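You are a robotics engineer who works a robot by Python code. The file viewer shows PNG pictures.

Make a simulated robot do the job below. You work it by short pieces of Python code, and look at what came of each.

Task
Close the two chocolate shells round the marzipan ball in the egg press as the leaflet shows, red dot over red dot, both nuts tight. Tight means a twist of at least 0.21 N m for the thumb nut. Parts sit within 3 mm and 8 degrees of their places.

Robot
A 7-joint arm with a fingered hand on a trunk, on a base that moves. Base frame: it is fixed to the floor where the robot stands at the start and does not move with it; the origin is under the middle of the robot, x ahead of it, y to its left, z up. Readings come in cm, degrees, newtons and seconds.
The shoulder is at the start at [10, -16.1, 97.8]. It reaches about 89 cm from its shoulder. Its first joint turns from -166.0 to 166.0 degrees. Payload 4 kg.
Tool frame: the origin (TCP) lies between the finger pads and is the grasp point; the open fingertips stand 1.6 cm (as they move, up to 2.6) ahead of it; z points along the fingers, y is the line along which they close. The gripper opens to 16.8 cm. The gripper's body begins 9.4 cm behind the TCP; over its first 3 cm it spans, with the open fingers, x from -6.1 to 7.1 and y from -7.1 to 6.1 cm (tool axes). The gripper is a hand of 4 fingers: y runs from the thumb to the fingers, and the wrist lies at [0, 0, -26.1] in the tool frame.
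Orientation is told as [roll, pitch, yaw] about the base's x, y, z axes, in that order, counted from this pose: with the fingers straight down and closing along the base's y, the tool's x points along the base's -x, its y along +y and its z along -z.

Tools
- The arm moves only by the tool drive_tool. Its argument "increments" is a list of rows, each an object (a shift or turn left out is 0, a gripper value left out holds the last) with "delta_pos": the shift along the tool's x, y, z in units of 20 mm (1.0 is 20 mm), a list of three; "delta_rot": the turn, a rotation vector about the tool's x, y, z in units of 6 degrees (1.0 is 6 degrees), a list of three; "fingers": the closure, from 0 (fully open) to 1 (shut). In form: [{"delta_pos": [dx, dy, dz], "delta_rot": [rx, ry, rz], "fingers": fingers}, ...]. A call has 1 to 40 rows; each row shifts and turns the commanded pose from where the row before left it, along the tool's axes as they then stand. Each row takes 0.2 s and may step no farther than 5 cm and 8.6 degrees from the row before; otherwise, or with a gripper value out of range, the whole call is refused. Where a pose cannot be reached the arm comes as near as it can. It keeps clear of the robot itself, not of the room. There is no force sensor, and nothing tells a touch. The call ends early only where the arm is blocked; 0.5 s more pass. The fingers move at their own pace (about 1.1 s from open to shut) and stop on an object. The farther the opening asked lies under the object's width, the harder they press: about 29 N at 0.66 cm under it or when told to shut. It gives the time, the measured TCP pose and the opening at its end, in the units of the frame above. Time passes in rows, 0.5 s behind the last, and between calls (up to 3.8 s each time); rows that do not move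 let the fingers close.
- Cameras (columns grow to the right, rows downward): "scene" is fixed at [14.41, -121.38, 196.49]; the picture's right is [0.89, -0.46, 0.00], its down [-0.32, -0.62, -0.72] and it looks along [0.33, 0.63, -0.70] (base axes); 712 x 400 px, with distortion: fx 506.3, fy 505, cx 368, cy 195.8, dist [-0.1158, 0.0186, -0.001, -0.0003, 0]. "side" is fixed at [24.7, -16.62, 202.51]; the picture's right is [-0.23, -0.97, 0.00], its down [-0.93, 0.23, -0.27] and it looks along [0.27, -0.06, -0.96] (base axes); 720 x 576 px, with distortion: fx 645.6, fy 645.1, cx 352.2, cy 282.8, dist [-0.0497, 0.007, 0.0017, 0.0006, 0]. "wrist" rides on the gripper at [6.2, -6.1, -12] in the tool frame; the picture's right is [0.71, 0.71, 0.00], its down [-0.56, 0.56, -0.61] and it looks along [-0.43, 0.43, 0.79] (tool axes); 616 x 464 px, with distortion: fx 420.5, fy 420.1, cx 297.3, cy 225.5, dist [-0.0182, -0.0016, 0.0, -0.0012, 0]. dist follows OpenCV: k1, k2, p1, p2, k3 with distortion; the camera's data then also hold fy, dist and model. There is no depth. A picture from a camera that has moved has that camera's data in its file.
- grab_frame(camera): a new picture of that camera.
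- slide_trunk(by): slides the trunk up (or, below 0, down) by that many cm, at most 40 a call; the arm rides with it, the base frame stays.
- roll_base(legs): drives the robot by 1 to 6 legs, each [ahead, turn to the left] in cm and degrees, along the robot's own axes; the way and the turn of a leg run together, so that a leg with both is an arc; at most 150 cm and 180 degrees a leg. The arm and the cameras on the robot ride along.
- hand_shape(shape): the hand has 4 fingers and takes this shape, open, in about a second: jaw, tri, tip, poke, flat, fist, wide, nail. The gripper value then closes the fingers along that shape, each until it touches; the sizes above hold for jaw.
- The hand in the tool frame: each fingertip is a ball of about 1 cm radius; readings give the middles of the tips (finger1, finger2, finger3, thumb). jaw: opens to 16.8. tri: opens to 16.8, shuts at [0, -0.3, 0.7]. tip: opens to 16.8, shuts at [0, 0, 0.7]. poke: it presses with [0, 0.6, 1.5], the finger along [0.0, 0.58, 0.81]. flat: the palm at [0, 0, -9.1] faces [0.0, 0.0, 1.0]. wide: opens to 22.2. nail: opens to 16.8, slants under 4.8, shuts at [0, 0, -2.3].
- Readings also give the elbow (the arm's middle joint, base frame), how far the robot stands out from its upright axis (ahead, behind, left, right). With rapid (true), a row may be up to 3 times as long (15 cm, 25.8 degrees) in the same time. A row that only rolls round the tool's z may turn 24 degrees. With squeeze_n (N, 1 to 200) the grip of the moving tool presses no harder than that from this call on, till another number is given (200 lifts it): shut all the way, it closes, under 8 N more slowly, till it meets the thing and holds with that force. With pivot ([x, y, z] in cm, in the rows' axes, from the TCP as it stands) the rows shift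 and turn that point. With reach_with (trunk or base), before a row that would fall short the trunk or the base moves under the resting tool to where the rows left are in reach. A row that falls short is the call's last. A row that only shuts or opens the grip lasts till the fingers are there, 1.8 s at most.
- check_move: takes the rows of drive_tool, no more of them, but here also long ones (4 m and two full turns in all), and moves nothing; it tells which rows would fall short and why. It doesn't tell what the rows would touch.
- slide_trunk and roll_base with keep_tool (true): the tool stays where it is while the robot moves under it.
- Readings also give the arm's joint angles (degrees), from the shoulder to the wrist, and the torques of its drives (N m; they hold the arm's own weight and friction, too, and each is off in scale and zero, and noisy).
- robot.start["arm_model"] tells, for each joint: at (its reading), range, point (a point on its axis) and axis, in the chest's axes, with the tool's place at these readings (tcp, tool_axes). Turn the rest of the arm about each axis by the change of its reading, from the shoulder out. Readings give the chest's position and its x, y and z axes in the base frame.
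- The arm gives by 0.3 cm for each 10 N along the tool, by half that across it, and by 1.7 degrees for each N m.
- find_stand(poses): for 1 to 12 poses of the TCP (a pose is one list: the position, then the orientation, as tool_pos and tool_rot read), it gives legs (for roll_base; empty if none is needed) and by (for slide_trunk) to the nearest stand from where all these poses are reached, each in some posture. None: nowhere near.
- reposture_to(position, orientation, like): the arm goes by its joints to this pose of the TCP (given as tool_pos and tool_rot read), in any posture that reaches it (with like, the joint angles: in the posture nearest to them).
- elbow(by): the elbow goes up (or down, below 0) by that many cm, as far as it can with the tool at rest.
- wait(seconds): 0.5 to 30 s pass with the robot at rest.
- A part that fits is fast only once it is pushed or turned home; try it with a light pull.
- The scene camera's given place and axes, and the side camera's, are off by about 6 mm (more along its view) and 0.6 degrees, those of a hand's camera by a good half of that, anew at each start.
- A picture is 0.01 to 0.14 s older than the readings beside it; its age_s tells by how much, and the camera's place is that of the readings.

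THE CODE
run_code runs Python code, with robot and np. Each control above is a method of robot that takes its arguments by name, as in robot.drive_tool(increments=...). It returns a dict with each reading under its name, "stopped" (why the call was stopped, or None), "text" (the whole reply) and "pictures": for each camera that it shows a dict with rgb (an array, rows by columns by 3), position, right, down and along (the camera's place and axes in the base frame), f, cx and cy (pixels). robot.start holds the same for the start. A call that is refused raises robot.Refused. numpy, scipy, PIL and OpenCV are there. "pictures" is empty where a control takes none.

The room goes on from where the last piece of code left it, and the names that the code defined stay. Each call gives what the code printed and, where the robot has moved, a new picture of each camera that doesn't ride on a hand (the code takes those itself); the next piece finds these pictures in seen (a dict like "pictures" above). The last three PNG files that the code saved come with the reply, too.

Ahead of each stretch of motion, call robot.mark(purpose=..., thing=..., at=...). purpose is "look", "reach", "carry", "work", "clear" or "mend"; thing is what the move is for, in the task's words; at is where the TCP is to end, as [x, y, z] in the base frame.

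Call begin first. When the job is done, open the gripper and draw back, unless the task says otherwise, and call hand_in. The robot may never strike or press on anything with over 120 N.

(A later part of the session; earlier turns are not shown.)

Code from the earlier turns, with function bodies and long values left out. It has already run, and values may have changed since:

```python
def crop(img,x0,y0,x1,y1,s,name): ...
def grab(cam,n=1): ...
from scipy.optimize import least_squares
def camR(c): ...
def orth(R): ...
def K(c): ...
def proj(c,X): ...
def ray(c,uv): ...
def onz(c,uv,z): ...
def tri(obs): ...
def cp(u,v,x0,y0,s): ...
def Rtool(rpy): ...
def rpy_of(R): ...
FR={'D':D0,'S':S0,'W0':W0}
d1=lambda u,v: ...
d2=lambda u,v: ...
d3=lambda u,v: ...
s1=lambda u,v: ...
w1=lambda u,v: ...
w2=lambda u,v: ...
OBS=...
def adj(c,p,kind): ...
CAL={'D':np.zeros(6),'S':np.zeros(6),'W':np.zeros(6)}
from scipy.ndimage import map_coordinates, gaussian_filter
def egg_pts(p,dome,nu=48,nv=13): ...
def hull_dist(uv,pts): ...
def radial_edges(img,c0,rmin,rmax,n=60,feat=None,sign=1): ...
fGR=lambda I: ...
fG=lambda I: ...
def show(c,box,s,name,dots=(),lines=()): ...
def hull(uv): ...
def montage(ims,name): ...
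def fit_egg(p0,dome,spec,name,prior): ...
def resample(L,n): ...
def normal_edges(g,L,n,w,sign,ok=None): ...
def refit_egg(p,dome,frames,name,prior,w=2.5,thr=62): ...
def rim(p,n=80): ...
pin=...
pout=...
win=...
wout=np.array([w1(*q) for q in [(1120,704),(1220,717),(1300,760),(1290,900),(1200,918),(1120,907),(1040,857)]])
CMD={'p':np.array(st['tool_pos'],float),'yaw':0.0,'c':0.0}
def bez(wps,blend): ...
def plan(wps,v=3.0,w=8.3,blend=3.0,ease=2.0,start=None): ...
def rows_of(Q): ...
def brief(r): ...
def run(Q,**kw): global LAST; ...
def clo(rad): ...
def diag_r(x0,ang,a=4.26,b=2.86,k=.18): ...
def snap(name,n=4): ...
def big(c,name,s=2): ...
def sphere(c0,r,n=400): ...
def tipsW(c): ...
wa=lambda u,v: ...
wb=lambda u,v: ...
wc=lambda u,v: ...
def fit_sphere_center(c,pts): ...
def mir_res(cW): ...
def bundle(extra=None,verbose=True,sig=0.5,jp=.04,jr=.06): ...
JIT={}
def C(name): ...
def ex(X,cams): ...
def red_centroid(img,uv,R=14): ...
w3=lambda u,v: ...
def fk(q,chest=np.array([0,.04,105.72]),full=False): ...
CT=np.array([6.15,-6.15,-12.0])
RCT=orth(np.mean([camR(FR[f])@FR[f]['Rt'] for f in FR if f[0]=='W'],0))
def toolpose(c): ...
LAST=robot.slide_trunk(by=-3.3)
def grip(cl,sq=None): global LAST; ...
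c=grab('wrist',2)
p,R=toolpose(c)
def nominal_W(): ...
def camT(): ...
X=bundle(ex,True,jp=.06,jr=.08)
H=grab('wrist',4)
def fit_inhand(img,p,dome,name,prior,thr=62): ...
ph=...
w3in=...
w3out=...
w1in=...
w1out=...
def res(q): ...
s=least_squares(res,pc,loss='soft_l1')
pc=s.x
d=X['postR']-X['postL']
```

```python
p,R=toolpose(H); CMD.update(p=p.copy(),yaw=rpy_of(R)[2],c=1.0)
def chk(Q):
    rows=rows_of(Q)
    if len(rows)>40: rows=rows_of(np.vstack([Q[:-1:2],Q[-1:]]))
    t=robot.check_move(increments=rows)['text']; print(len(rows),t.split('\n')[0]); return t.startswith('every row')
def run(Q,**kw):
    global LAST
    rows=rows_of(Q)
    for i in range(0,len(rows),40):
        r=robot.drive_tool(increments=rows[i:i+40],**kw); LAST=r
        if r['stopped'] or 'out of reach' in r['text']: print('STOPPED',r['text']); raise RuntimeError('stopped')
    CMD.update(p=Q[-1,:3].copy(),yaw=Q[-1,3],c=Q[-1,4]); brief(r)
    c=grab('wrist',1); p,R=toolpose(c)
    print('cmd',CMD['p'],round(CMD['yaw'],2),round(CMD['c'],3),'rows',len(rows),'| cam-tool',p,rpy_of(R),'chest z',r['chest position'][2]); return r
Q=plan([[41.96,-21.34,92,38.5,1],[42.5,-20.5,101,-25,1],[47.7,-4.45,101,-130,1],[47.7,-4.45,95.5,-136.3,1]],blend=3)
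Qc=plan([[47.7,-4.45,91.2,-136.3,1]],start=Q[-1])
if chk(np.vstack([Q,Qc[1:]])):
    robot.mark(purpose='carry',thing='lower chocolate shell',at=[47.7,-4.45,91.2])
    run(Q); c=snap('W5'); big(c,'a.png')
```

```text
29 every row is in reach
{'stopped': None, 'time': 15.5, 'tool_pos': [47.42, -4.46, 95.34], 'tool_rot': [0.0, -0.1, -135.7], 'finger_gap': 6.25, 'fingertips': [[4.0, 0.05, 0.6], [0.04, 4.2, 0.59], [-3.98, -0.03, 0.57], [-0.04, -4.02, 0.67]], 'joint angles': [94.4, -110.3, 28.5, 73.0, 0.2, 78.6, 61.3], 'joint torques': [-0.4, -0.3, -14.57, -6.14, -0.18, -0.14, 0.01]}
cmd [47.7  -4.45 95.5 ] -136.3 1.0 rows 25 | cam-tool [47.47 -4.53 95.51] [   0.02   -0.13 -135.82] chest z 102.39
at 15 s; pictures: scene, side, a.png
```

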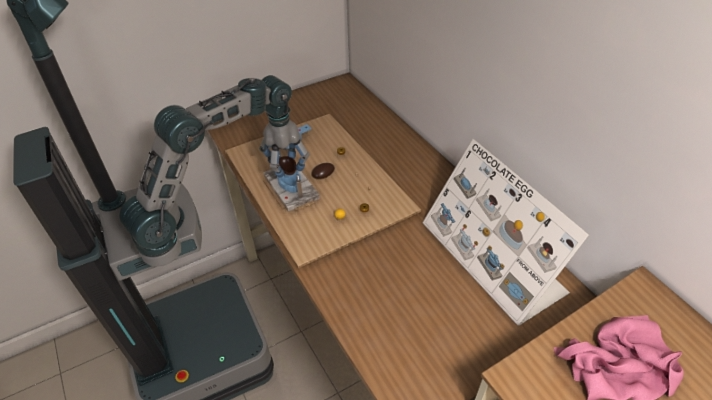

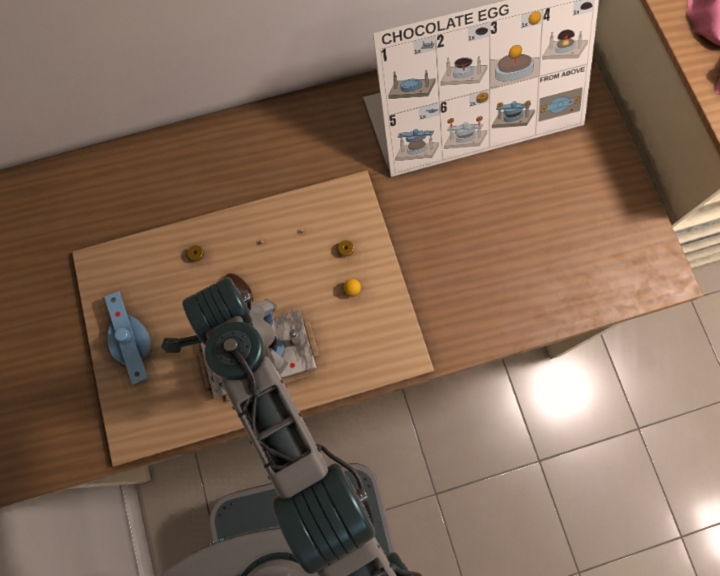

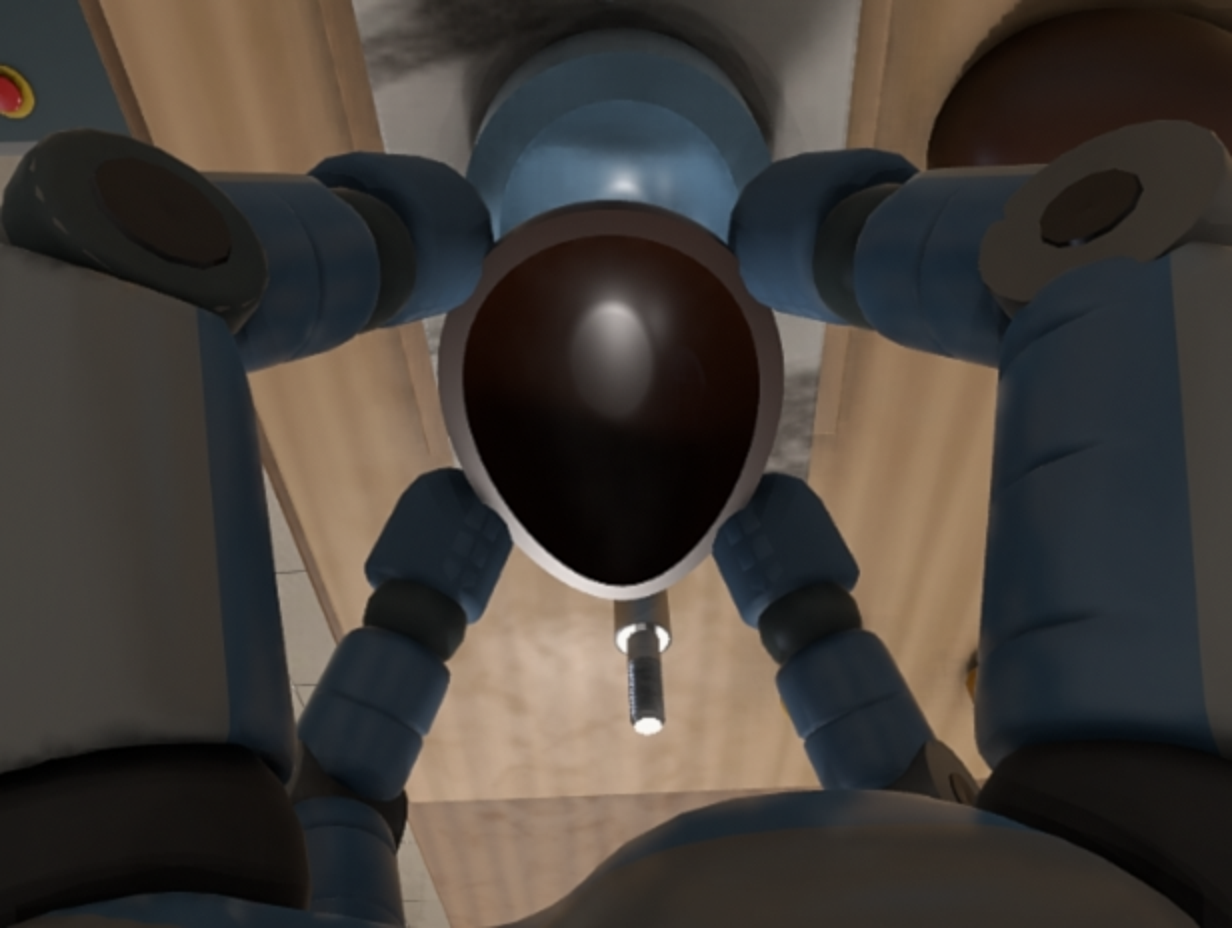

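```python
c=C('W5')
show(c,(190,280,370,420),7,'a.png',[proj(c,[X[k] for k in('postR','shR','bNR')])])
show(c,(160,0,460,140),5,'b.png',[],[proj(c,rim(pc)),proj(c,rim(np.r_[pc[:4],pc[7:]]))])
```

```text
at 15 s; pictures: a.png, b.png
```

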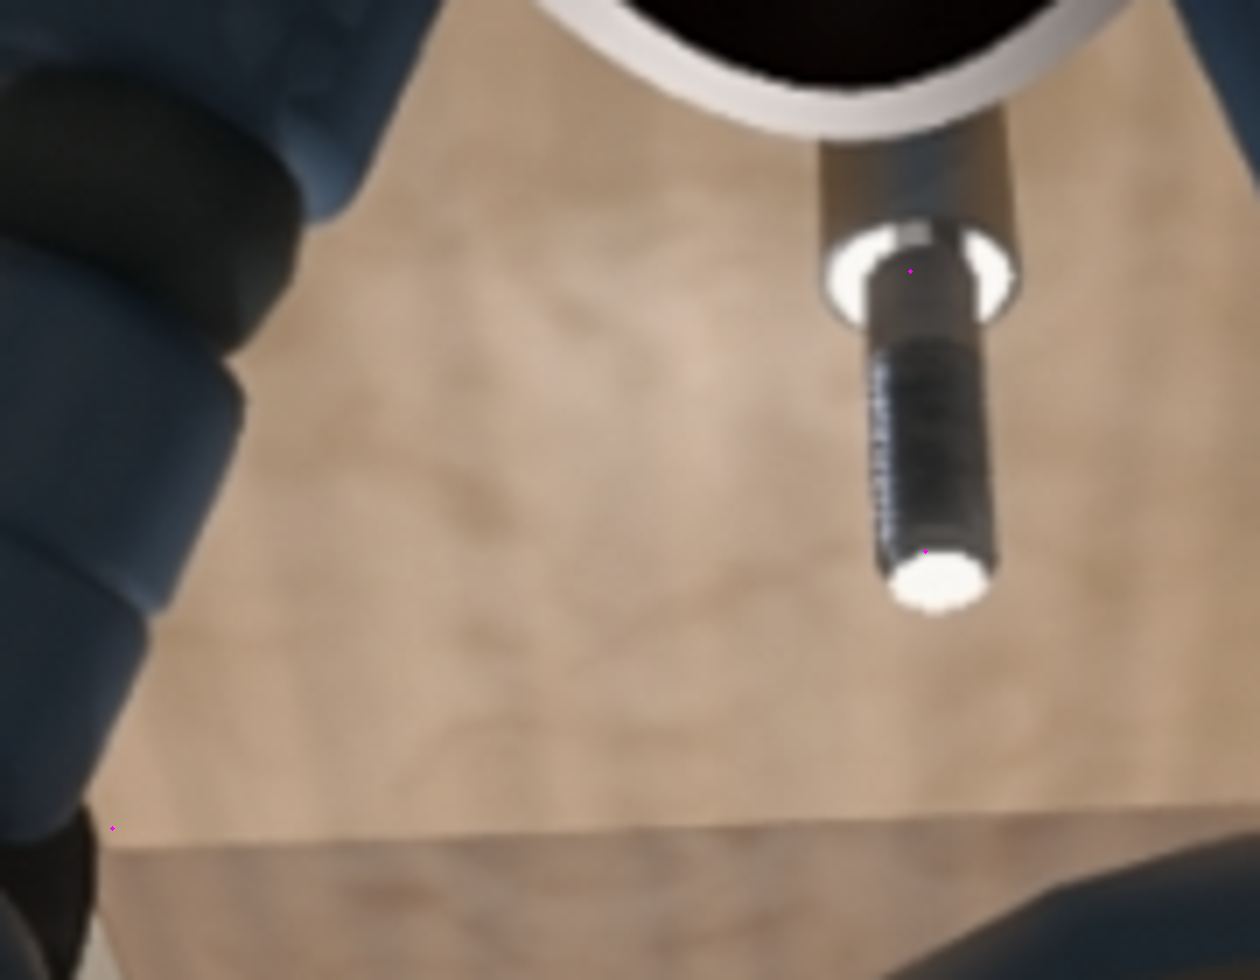

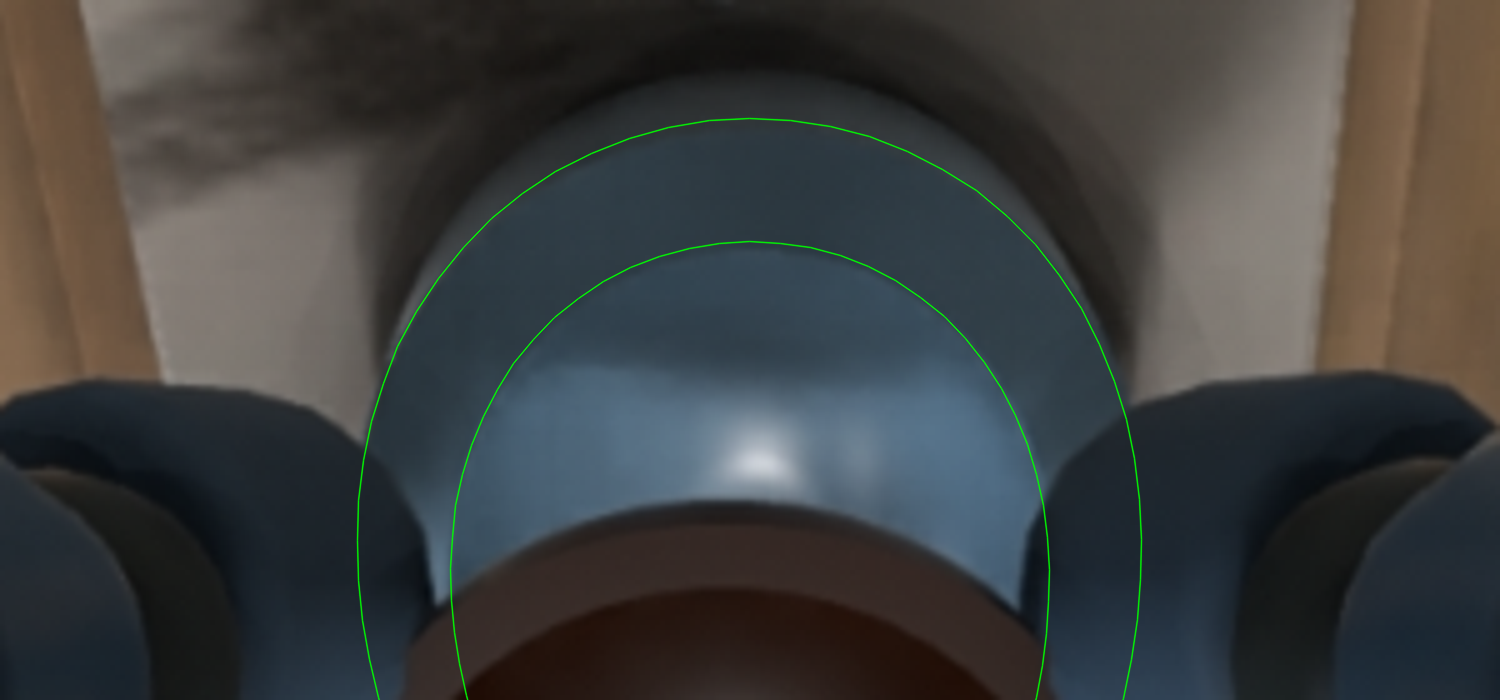

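```python
w5=lambda u,v:cp(u,v,190,280,7)
OBS['postR']['W5']=w5(938,581); OBS['shR']['W5']=w5(921,279); OBS['postR']['W3']=w3(385,1173); OBS['postR']['W0']=w1(991,935)
X=bundle(ex,False,jp=.06,jr=.08)
w5b=lambda u,v:cp(u,v,160,0,5)
w5in=np.array([w5b(*q) for q in[(750,247),(630,272),(520,360),(460,480),(870,268),(980,355),(1035,470)]])
def rescup(q):
    a=rim(np.r_[q[:4],q[4:7]]); b=rim(np.r_[q[:4],q[7:10]])
    return np.r_[np.concatenate([hull_dist(proj(C(f),a),i) for f,i in(('D',pin),('W0',win),('W3',w3in),('W1',w1in),('W5',w5in))]),np.concatenate([hull_dist(proj(C(f),b),i) for f,i in(('D',pout),('W0',wout),('W3',w3out),('W1',w1out))])]
pc=least_squares(rescup,pc,loss='soft_l1').x; print(pc,{k:X[k] for k in('postR','postL','shR','dot','ball','bNR')})
def off():
    p,R=toolpose(grab('wrist',1)); return np.r_[CMD['p']-p,(CMD['yaw']-rpy_of(R)[2]+180)%360-180,0]
o=off(); tgt=np.r_[pc[0]-.137,pc[1]+.5,pc[2]+1.75,-136.3,1]; print(tgt,o)
run(plan([tgt+o+[0,0,2.5,0,0],tgt+o],v=1.5,blend=1.5)); c=grab('wrist',2); big(c,'a.png')
S_=grab('scene',4); crop(S_['rgb'],250,130,340,215,12,'b.png')
```

```text
{'D': array([ 0.08, -0.04, -0.34,  0.04, -0.19, -0.14]), 'S': array([-0.08, -0.06, -0.05,  0.02, -0.16, -0.75]), 'W': array([-0.19,  0.04,  0.23,  0.27,  0.18, -0.2 ])} [0.04 0.16 0.21 0.15 0.13 0.12]
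mir [-0.18 -0.99 -0.34 -0.53 -0.34 -0.72 -0.44  0.17 -0.18 -1.09  0.79 -0.16  0.4   0.27]
[ 47.87  -4.9   89.44 -87.24   4.02   2.66   0.18   4.93   3.49   0.15] {'postR': array([ 48.24, -12.38,  96.38]), 'postL': array([47.17,  2.08, 96.39]), 'shR': array([ 48.24, -12.36,  94.01]), 'dot': array([ 44.2 , -10.63,  87.29]), 'ball': array([ 55.82, -24.6 ,  87.12]), 'bNR': array([ 37.54, -35.42,  85.1 ])}
[  47.73   -4.4    91.19 -136.3     1.  ] [ 0.23  0.08 -0.01 -0.48  0.  ]
{'stopped': None, 'time': 16.8, 'tool_pos': [47.74, -4.27, 91.16], 'tool_rot': [-0.1, -0.2, -136.2], 'finger_gap': 6.25, 'fingertips': [[4.0, 0.05, 0.6], [0.04, 4.2, 0.59], [-3.98, -0.03, 0.57], [-0.04, -4.02, 0.67]], 'joint angles': [95.6, -111.4, 31.6, 76.9, 0.1, 71.6, 61.9], 'joint torques': [-0.92, -0.5, -15.14, -6.07, -0.07, -0.06, 0.01]}
cmd [47.96 -4.32 91.19] -136.78 1.0 rows 5 | cam-tool [47.84 -4.37 91.08] [  -0.1    -0.2  -136.25] chest z 102.39
at 17 s; pictures: scene, side, a.png, b.png
```

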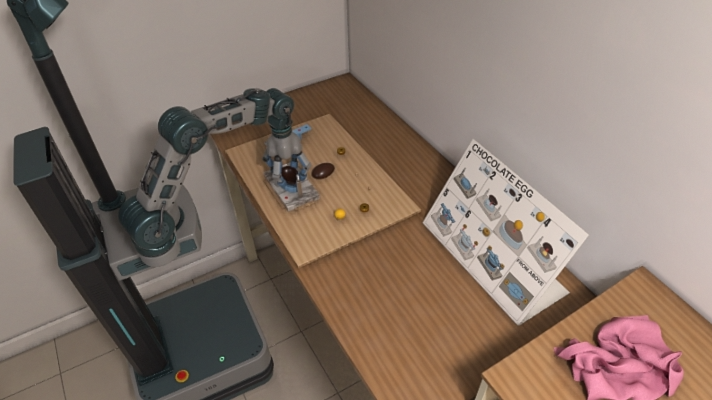

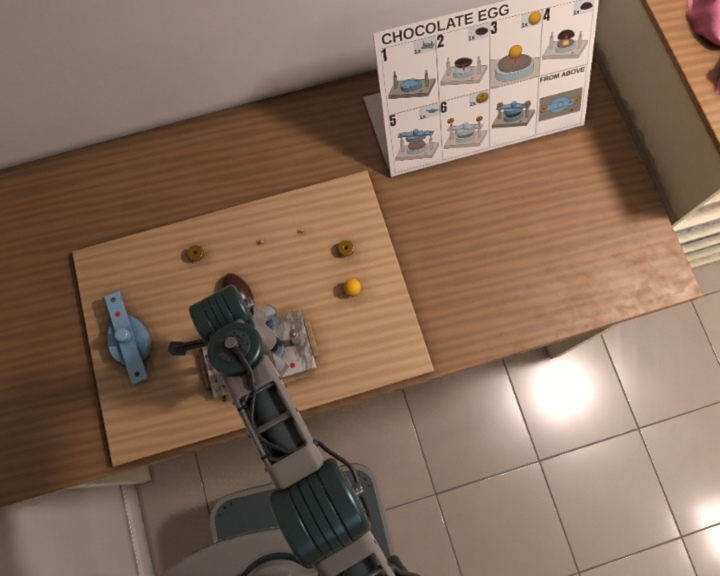

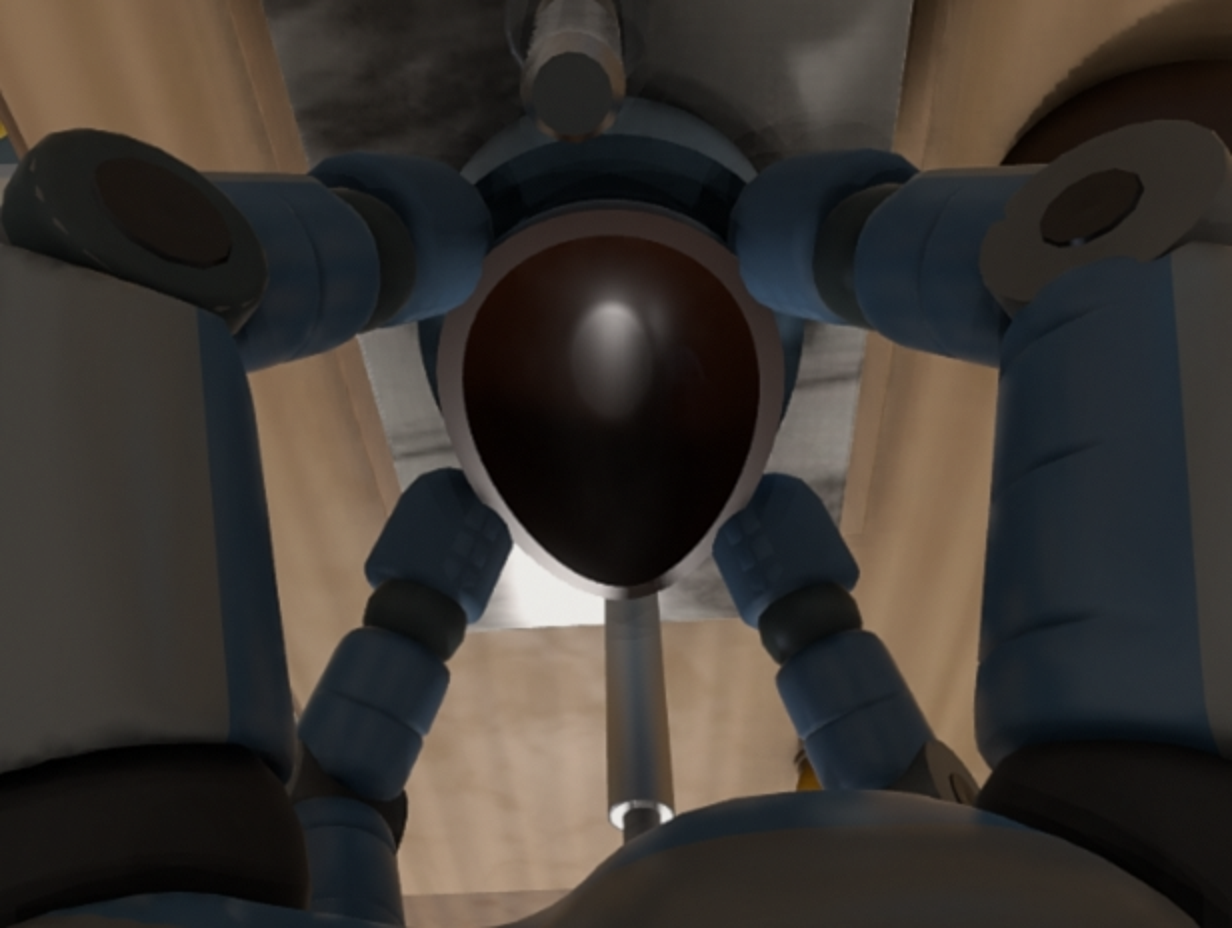

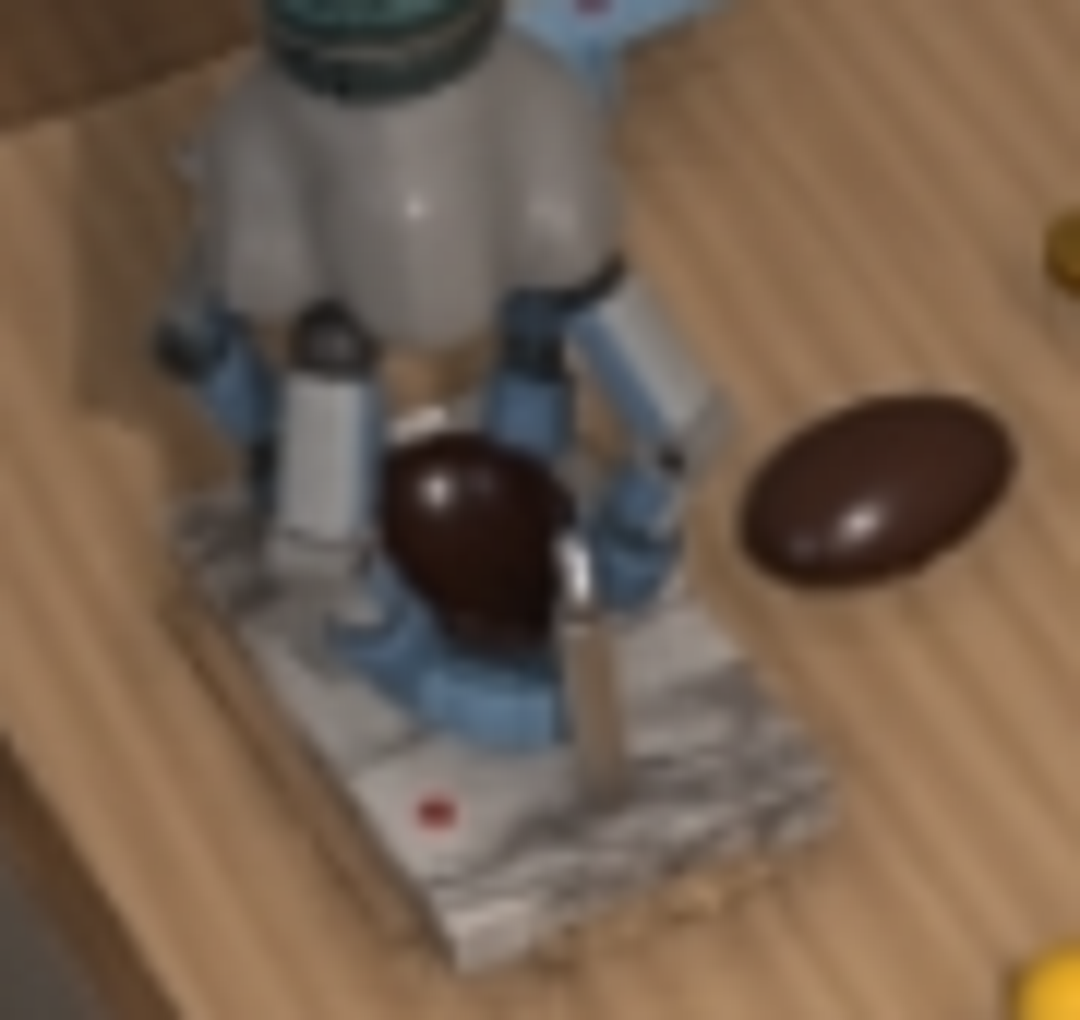

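```python
c=snap('W6'); crop(np.clip(c['rgb']*2.,0,255).astype(np.uint8),240,0,340,90,10,'b.png'); crop(c['rgb'],280,370,360,440,10,'c.png')
robot.mark(purpose='clear',thing='lower chocolate shell',at=[47.8,-4.4,100.0])
grip(.53)
c=snap('W7'); big(c,'a.png')
```

```text
{'stopped': None, 'time': 17.7, 'tool_pos': [47.73, -4.27, 91.21], 'tool_rot': [-0.1, -0.2, -136.2], 'finger_gap': 7.87, 'fingertips': [[4.84, 0.04, 0.61], [0.04, 5.03, 0.67], [-4.8, 0.05, 0.67], [0.05, -4.97, 0.69]], 'joint angles': [95.6, -111.4, 31.5, 76.9, 0.1, 71.6, 61.9], 'joint torques': [-0.88, -0.27, -14.64, -6.17, -0.11, -0.04, 0.01]}
at 18 s; pictures: scene, side, b.png, c.png, a.png
```

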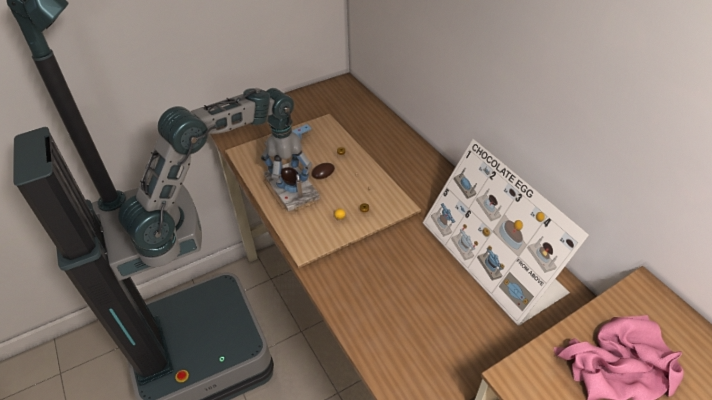

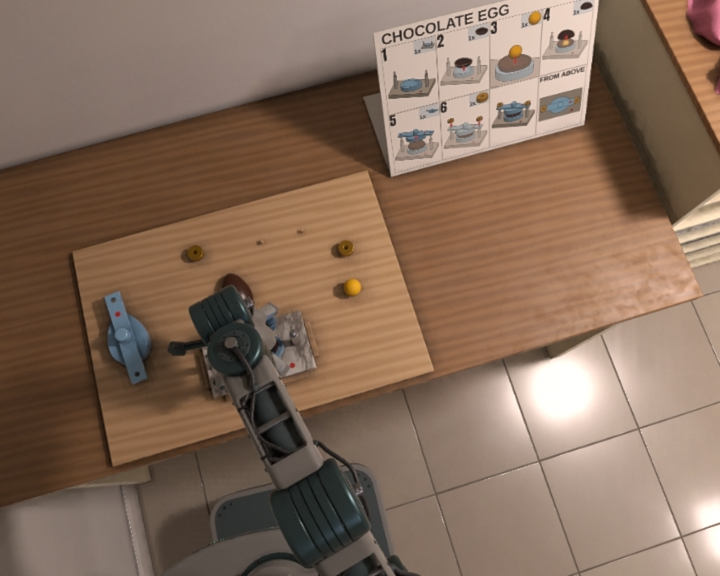

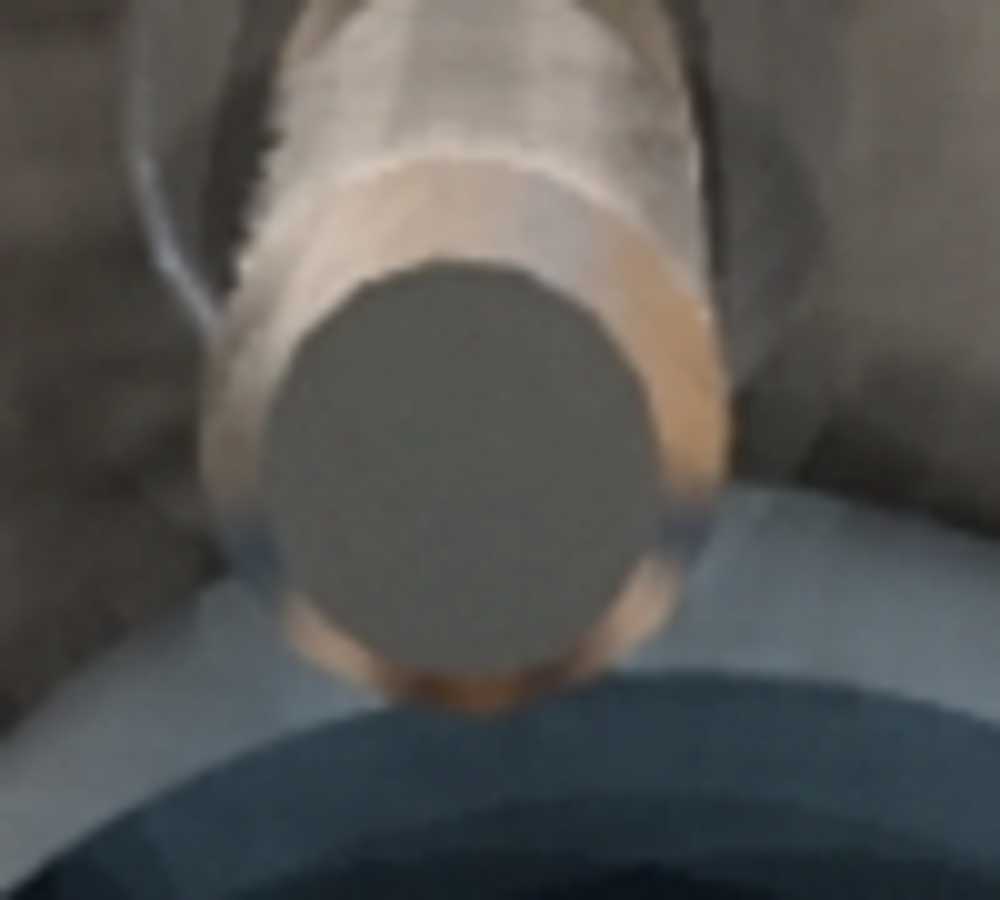

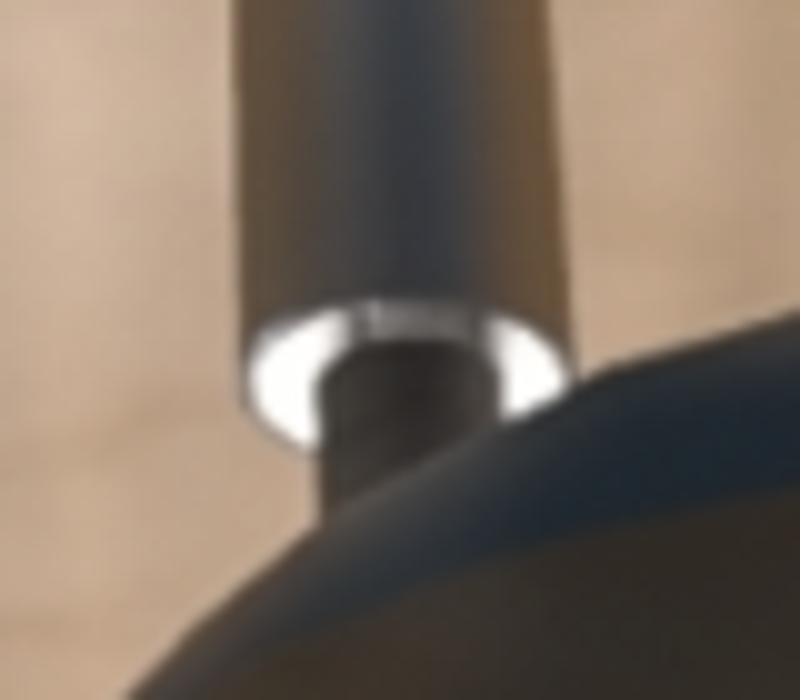

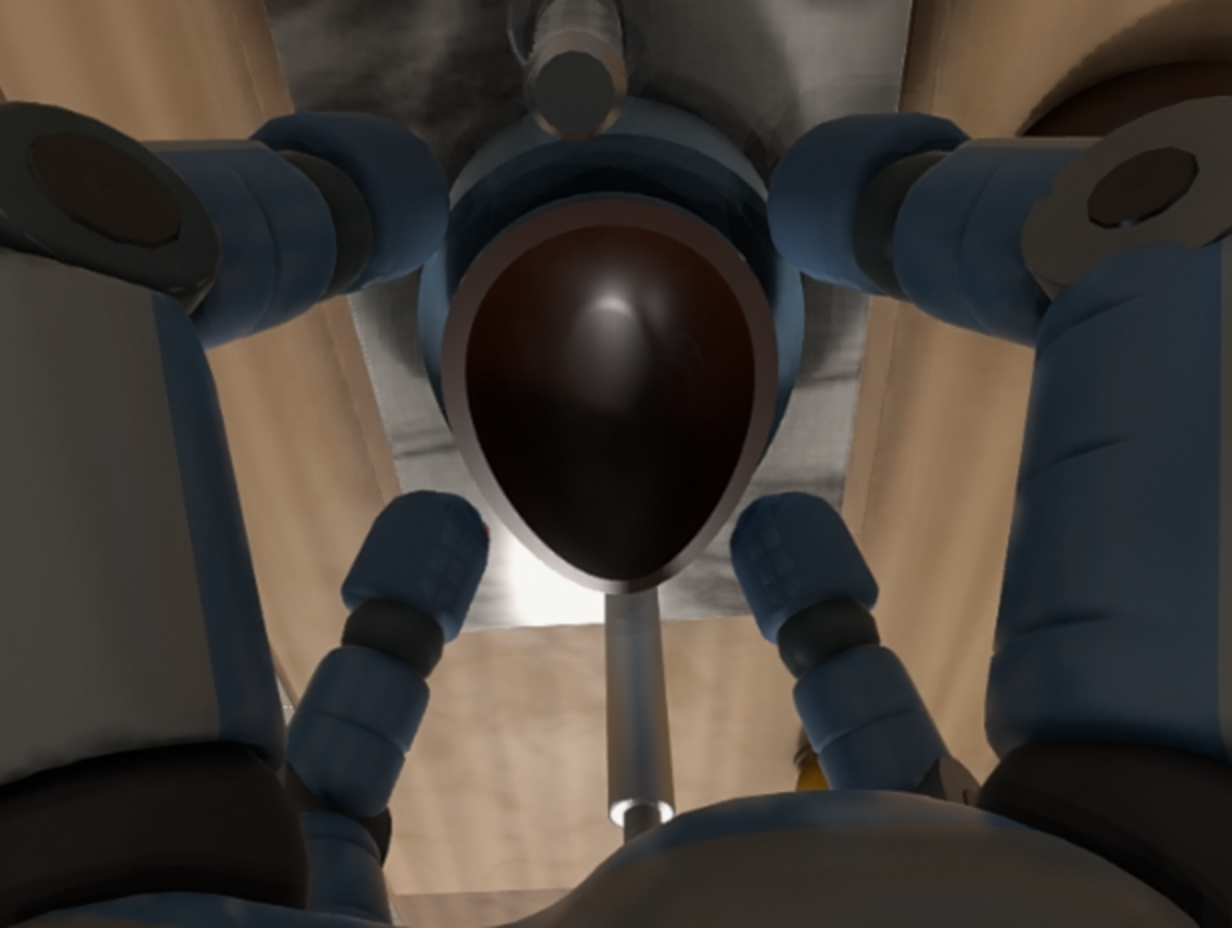

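```python
OBS['postL']['W6']=cp(462,468,240,0,10); OBS['shR']['W6']=cp(408,383,280,370,10)
X=bundle(ex,False,jp=.06,jr=.08); print({k:X[k] for k in('postR','postL','shR','dot','ball','bNR')})
d=X['postR']-X['postL']; print((X['postR']+X['postL'])/2,np.degrees(np.arctan2(d[1],d[0])),np.linalg.norm(d))
pc=least_squares(rescup,pc,loss='soft_l1').x; print(pc)
b=X['ball']
Q=plan([[*CMD['p'][:2],100.5,-136.8,.53],[b[0],b[1],99.5,-136.8,.66],[b[0],b[1],94,-136.8,.66]],blend=2.5,v=3.5)
if chk(Q):
    robot.mark(purpose='reach',thing='marzipan ball',at=[float(b[0]),float(b[1]),88.6])
    run(Q); c=snap('W8'); big(c,'a.png')
    D4=grab('side',4); S4=grab('scene',4); crop(D4['rgb'],190,295,330,405,9,'b.png'); crop(S4['rgb'],250,130,340,215,12,'c.png')
```

```text
{'D': array([-0.01, -0.18, -0.47,  0.1 , -0.16, -0.27]), 'S': array([-0.06, -0.02, -0.11,  0.01, -0.17, -0.89]), 'W': array([-0.2 ,  0.06,  0.38,  0.26,  0.15, -0.26])} [0.04 0.17 0.2  0.15 0.13 0.12]
mir [-0.25 -1.07 -0.38 -0.64 -0.39 -0.82 -0.54  0.04 -0.23 -1.18  0.56 -0.24  0.12  0.12]
{'postR': array([ 48.26, -12.38,  96.33]), 'postL': array([47.54,  2.32, 96.31]), 'shR': array([ 48.26, -12.37,  93.97]), 'dot': array([ 44.27, -10.45,  87.13]), 'ball': array([ 55.91, -24.46,  86.94]), 'bNR': array([ 37.59, -35.29,  84.91])}
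[47.9  -5.03 96.32] -87.17316342448392 14.717342894063739
[ 47.91  -4.89  89.41 -86.86   3.95   2.66   0.17   4.94   3.48   0.16]
12 every row is in reach
{'stopped': None, 'time': 20.5, 'tool_pos': [55.85, -24.53, 93.9], 'tool_rot': [-0.1, -0.2, -136.6], 'finger_gap': 5.76, 'fingertips': [[3.84, -0.03, 0.69], [0.09, 3.82, 0.71], [-3.81, -0.01, 0.61], [0.0, -3.8, 0.67]], 'joint angles': [77.8, -67.8, 36.0, 64.3, 0.2, 79.8, 36.4], 'joint torques': [-0.4, -0.79, -15.93, -6.0, -0.04, -0.12, -0.02]}
cmd [ 55.91 -24.46  94.  ] -136.8 0.66 rows 12 | cam-tool [ 55.91 -24.5   93.87] [  -0.08   -0.11 -136.71] chest z 102.51
at 21 s; pictures: scene, side, a.png, b.png, c.png
```

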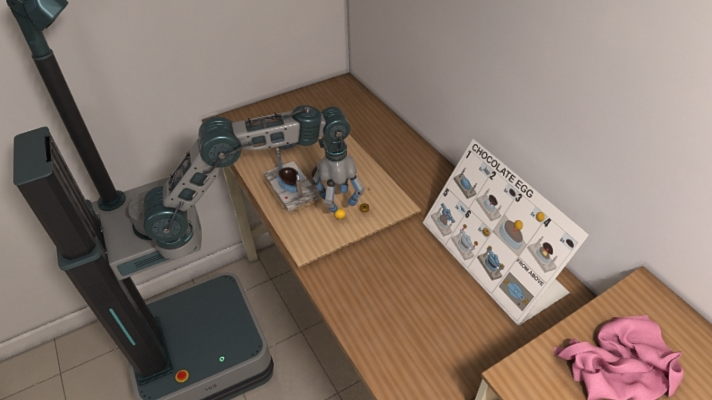

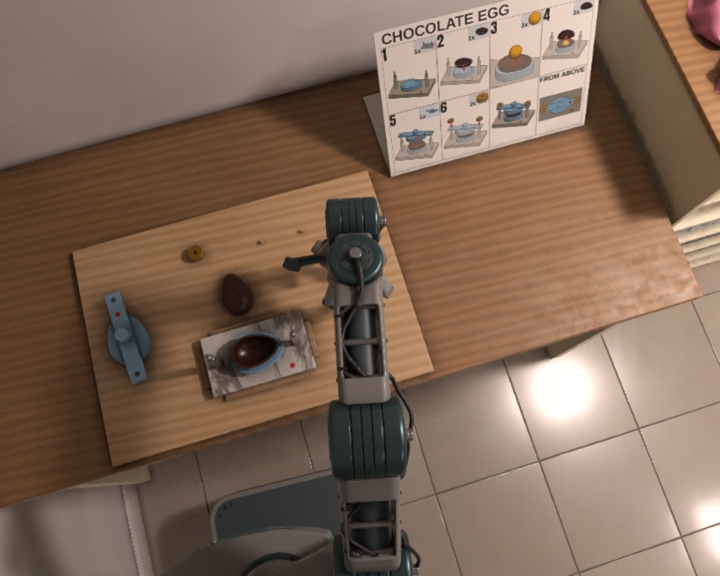

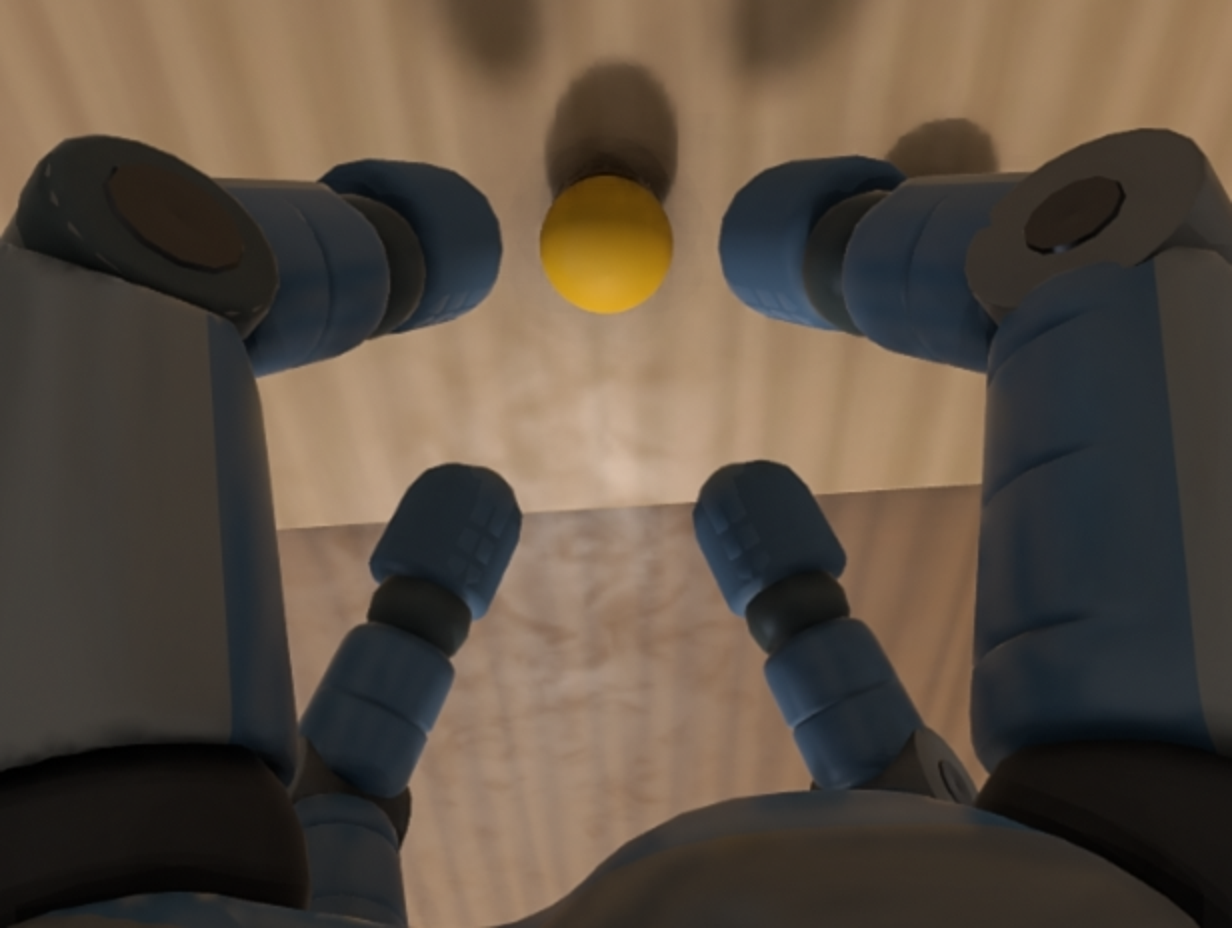

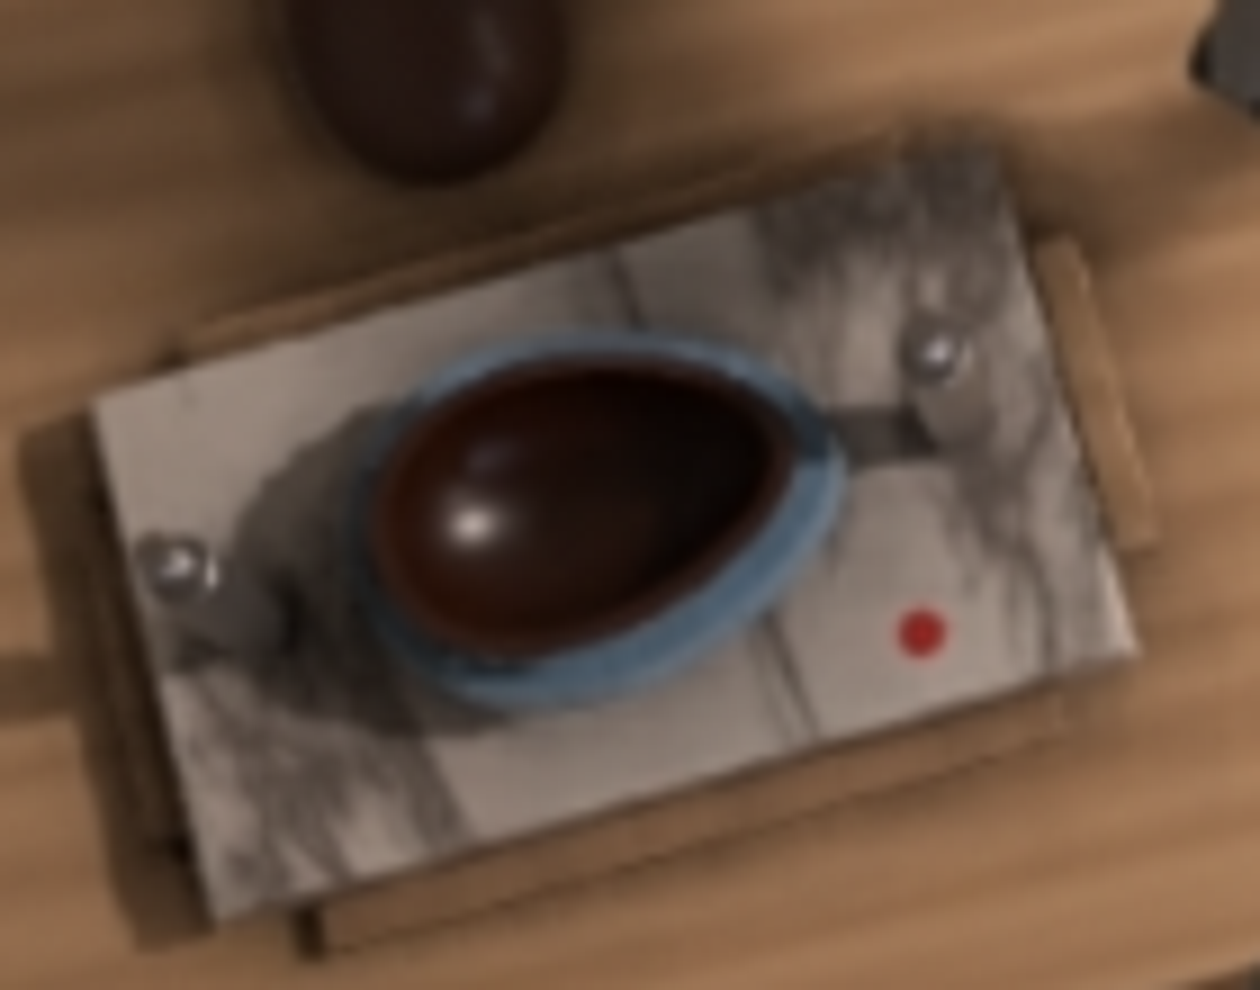

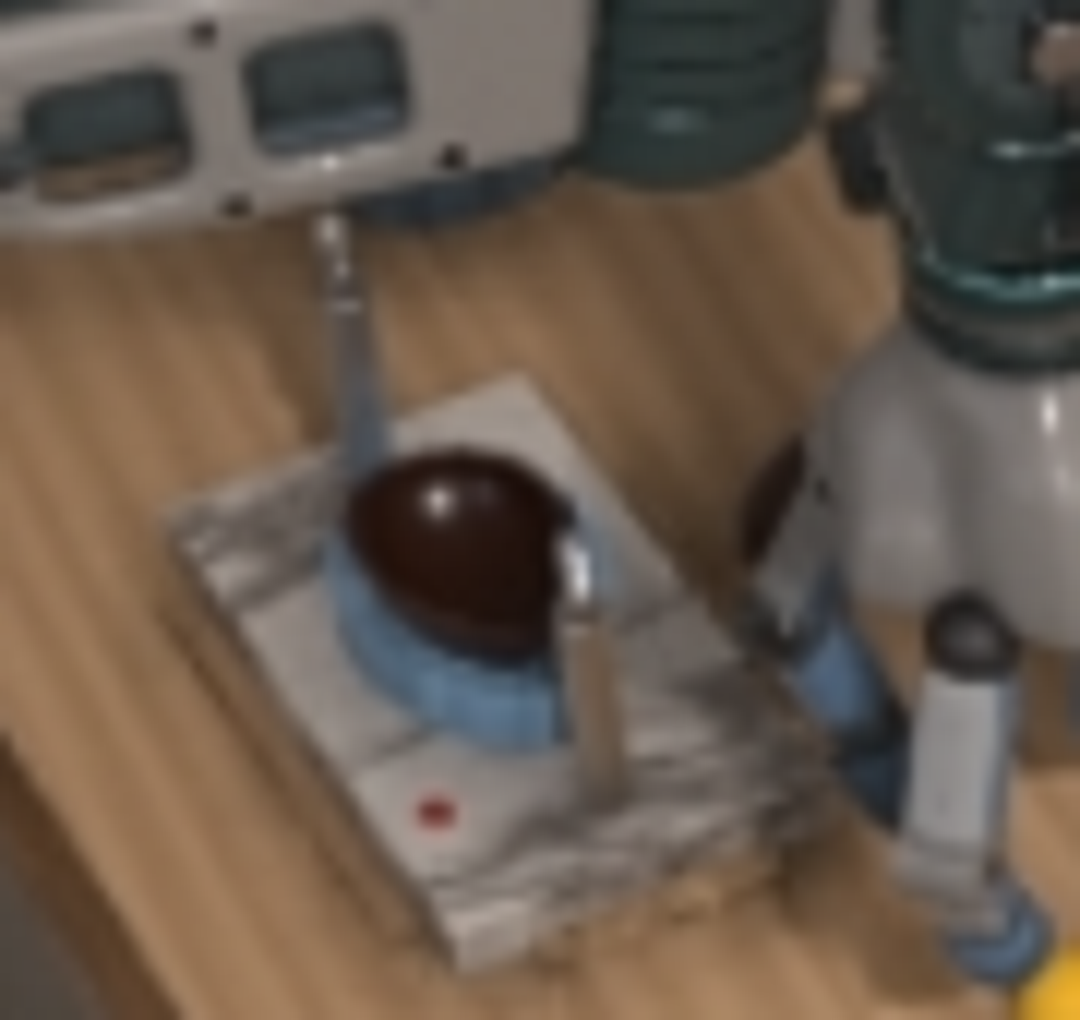

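```python
def ball_obs(c,c0,r0):
    E=radial_edges(c['rgb'],np.array(c0),r0-5,r0+5,feat=lambda I:I[...,0]-I[...,2],sign=-1)
    bc,ang=fit_sphere_center(c,E); return bc,ang
bc,ang=ball_obs(FR['W8'],w2(606,243),33); OBS['ball']['W8']=bc
OBS['postL']['D']=d1(196,622)
X=bundle(ex,True,jp=.06,jr=.08); print('R',np.sin(ang)*np.linalg.norm(X['ball']-C('W8')['position']))
JIT['W7']=JIT['W6']
crop(np.clip(FR['W7']['rgb']*1.8,0,255).astype(np.uint8),200,80,410,310,6,'a.png')
```

```text
{'D': array([-0.02, -0.15, -0.56,  0.08, -0.17, -0.26]), 'S': array([-0.04, -0.01, -0.19,  0.01, -0.18, -0.88]), 'W': array([-0.2 ,  0.04,  0.37,  0.25,  0.17, -0.25])} [0.03 0.16 0.2  0.15 0.12 0.11]
mir [-0.26 -1.05 -0.39 -0.62 -0.4  -0.8  -0.52  0.07 -0.25 -1.16  0.53 -0.22  0.09  0.15]
{'W0': array([ 0.  ,  0.03, -0.  ,  0.05, -0.03, -0.02]), 'W1': array([-0.  ,  0.08, -0.02,  0.06,  0.02,  0.01]), 'W3': array([-0.06, -0.02, -0.01, -0.02,  0.03, -0.01]), 'W4': array([-0.01, -0.04,  0.01, -0.03,  0.01, -0.  ]), 'W5': array([-0.  , -0.02,  0.01, -0.01,  0.  , -0.  ]), 'W6': array([-0.09,  0.01,  0.02, -0.01,  0.01,  0.01]), 'W7': array([-0.,  0.,  0., -0., -0.,  0.]), 'W8': array([-0.01, -0.01, -0.  , -0.01,  0.01,  0.  ])}
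dot [ 44.27 -10.45  87.1 ] [0.05 0.09 0.28] {'D': [0.2, 0.2], 'S': [0.1, 0.3], 'W0': [0.4, 0.0], 'W1': [-0.0, 0.2], 'W3': [-0.1, 0.4], 'W4': [-0.1, -0.4]}
ball [ 55.93 -24.49  86.93] [0.06 0.05 0.29] {'D': [0.1, 0.2], 'S': [-0.0, 0.0], 'W0': [0.1, -0.1], 'W1': [-0.3, 0.1], 'W8': [-0.1, -0.1]}
nutR [ 63.92 -25.15  86.8 ] [0.13 0.1  0.32] {'D': [0.0, -0.1], 'S': [0.1, -0.3], 'W0': [0.2, -0.4]}
nutL [69.84  2.96 86.8 ] [0.14 0.15 0.32] {'D': [0.1, -0.1], 'S': [-0.0, -0.0], 'W0': [0.1, 0.1]}
bNR [ 37.59 -35.31  84.89] [0.09 0.08 0.33] {'D': [0.1, 0.2], 'S': [-0.0, -0.1], 'W0': [-0.2, 0.2]}
bFR [ 79.41 -33.24  84.9 ] [0.18 0.14 0.33] {'D': [-0.1, 0.1], 'S': [0.2, 0.2]}
bFL [76.43 26.72 84.9 ] [0.19 0.23 0.33] {'D': [-0.1, 0.1], 'S': [0.3, 0.2]}
bNL [34.62 24.63 84.89] [0.13 0.21 0.33] {'D': [0.1, 0.0], 'S': [-0.0, -0.5]}
postR [ 48.27 -12.38  96.31] [0.04 0.06 0.25] {'S': [-0.4, -0.1], 'W0': [-0.2, 0.2], 'W5': [-0.1, -0.5], 'W3': [-0.0, 0.1]}
postL [47.55  2.33 96.3 ] [0.05 0.08 0.26] {'D': [-0.7, -0.9], 'S': [0.1, 0.1], 'W6': [-0.2, 0.1]}
bardot [61.   18.74 88.16] [0.16 0.21 0.4 ] {'D': [-0.0, -0.0], 'S': [-0.0, 0.0]}
barholeF [63.92 19.17 88.16] [0.17 0.21 0.4 ] {'D': [0.0, 0.1], 'S': [0.1, -0.1]}
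knob [56.51 18.04 90.18] [0.16 0.22 0.44] {'D': [0.0, 0.0], 'S': [0.0, -0.0]}
mFR [ 53.82 -14.07  87.1 ] [0.08 0.09 0.28] {'D': [0.1, -0.2], 'W0': [-0.1, 0.2], 'S': [-0.4, 0.2], 'W3': [0.1, 0.1]}
mFL [52.93  4.94 87.1 ] [0.08 0.14 0.28] {'D': [-0.0, 0.1], 'W0': [-0.5, 0.5], 'S': [-0.0, 0.1], 'W1': [0.1, 0.0], 'W3': [0.2, -0.1]}
peg1 [ 69.65 -17.72  85.96] [0.17 0.11 0.35] {'D': [0.1, -0.2], 'W0': [0.4, -0.0]}
peg2 [69.33 -9.66 85.77] [0.16 0.13 0.35] {'D': [-0.0, 0.1], 'W0': [-0.1, 0.0]}
mNR [ 43.   -14.62  87.1 ] [0.05 0.1  0.28] {'W1': [0.1, 0.0], 'W3': [-0.1, -0.0]}
shR [ 48.27 -12.37  93.95] [0.04 0.06 0.26] {'W1': [0.7, -0.1], 'W0': [-0.2, -0.0], 'W3': [-0.5, -0.1], 'W5': [0.0, 0.4], 'W6': [-0.0, -0.2]}
bat1 [ 45.21 -15.56  85.78] [0.06 0.15 0.32] {'W1': [-0.1, 0.6], 'W0': [0.0, -0.3], 'W3': [-0.0, -0.3]}
vein1 [53.43 -5.95 87.11] [0.08 0.11 0.28] {'W1': [-0.2, -0.1], 'D': [-0.0, 0.2]}
vein2 [42.76 -8.07 87.12] [0.06 0.1  0.28] {'W1': [-0.3, -0.0], 'D': [-0.0, -0.1], 'W0': [0.4, 0.3], 'W3': [0.2, -0.3]}
R 1.5673534692237705
at 21 s; pictures: a.png
```

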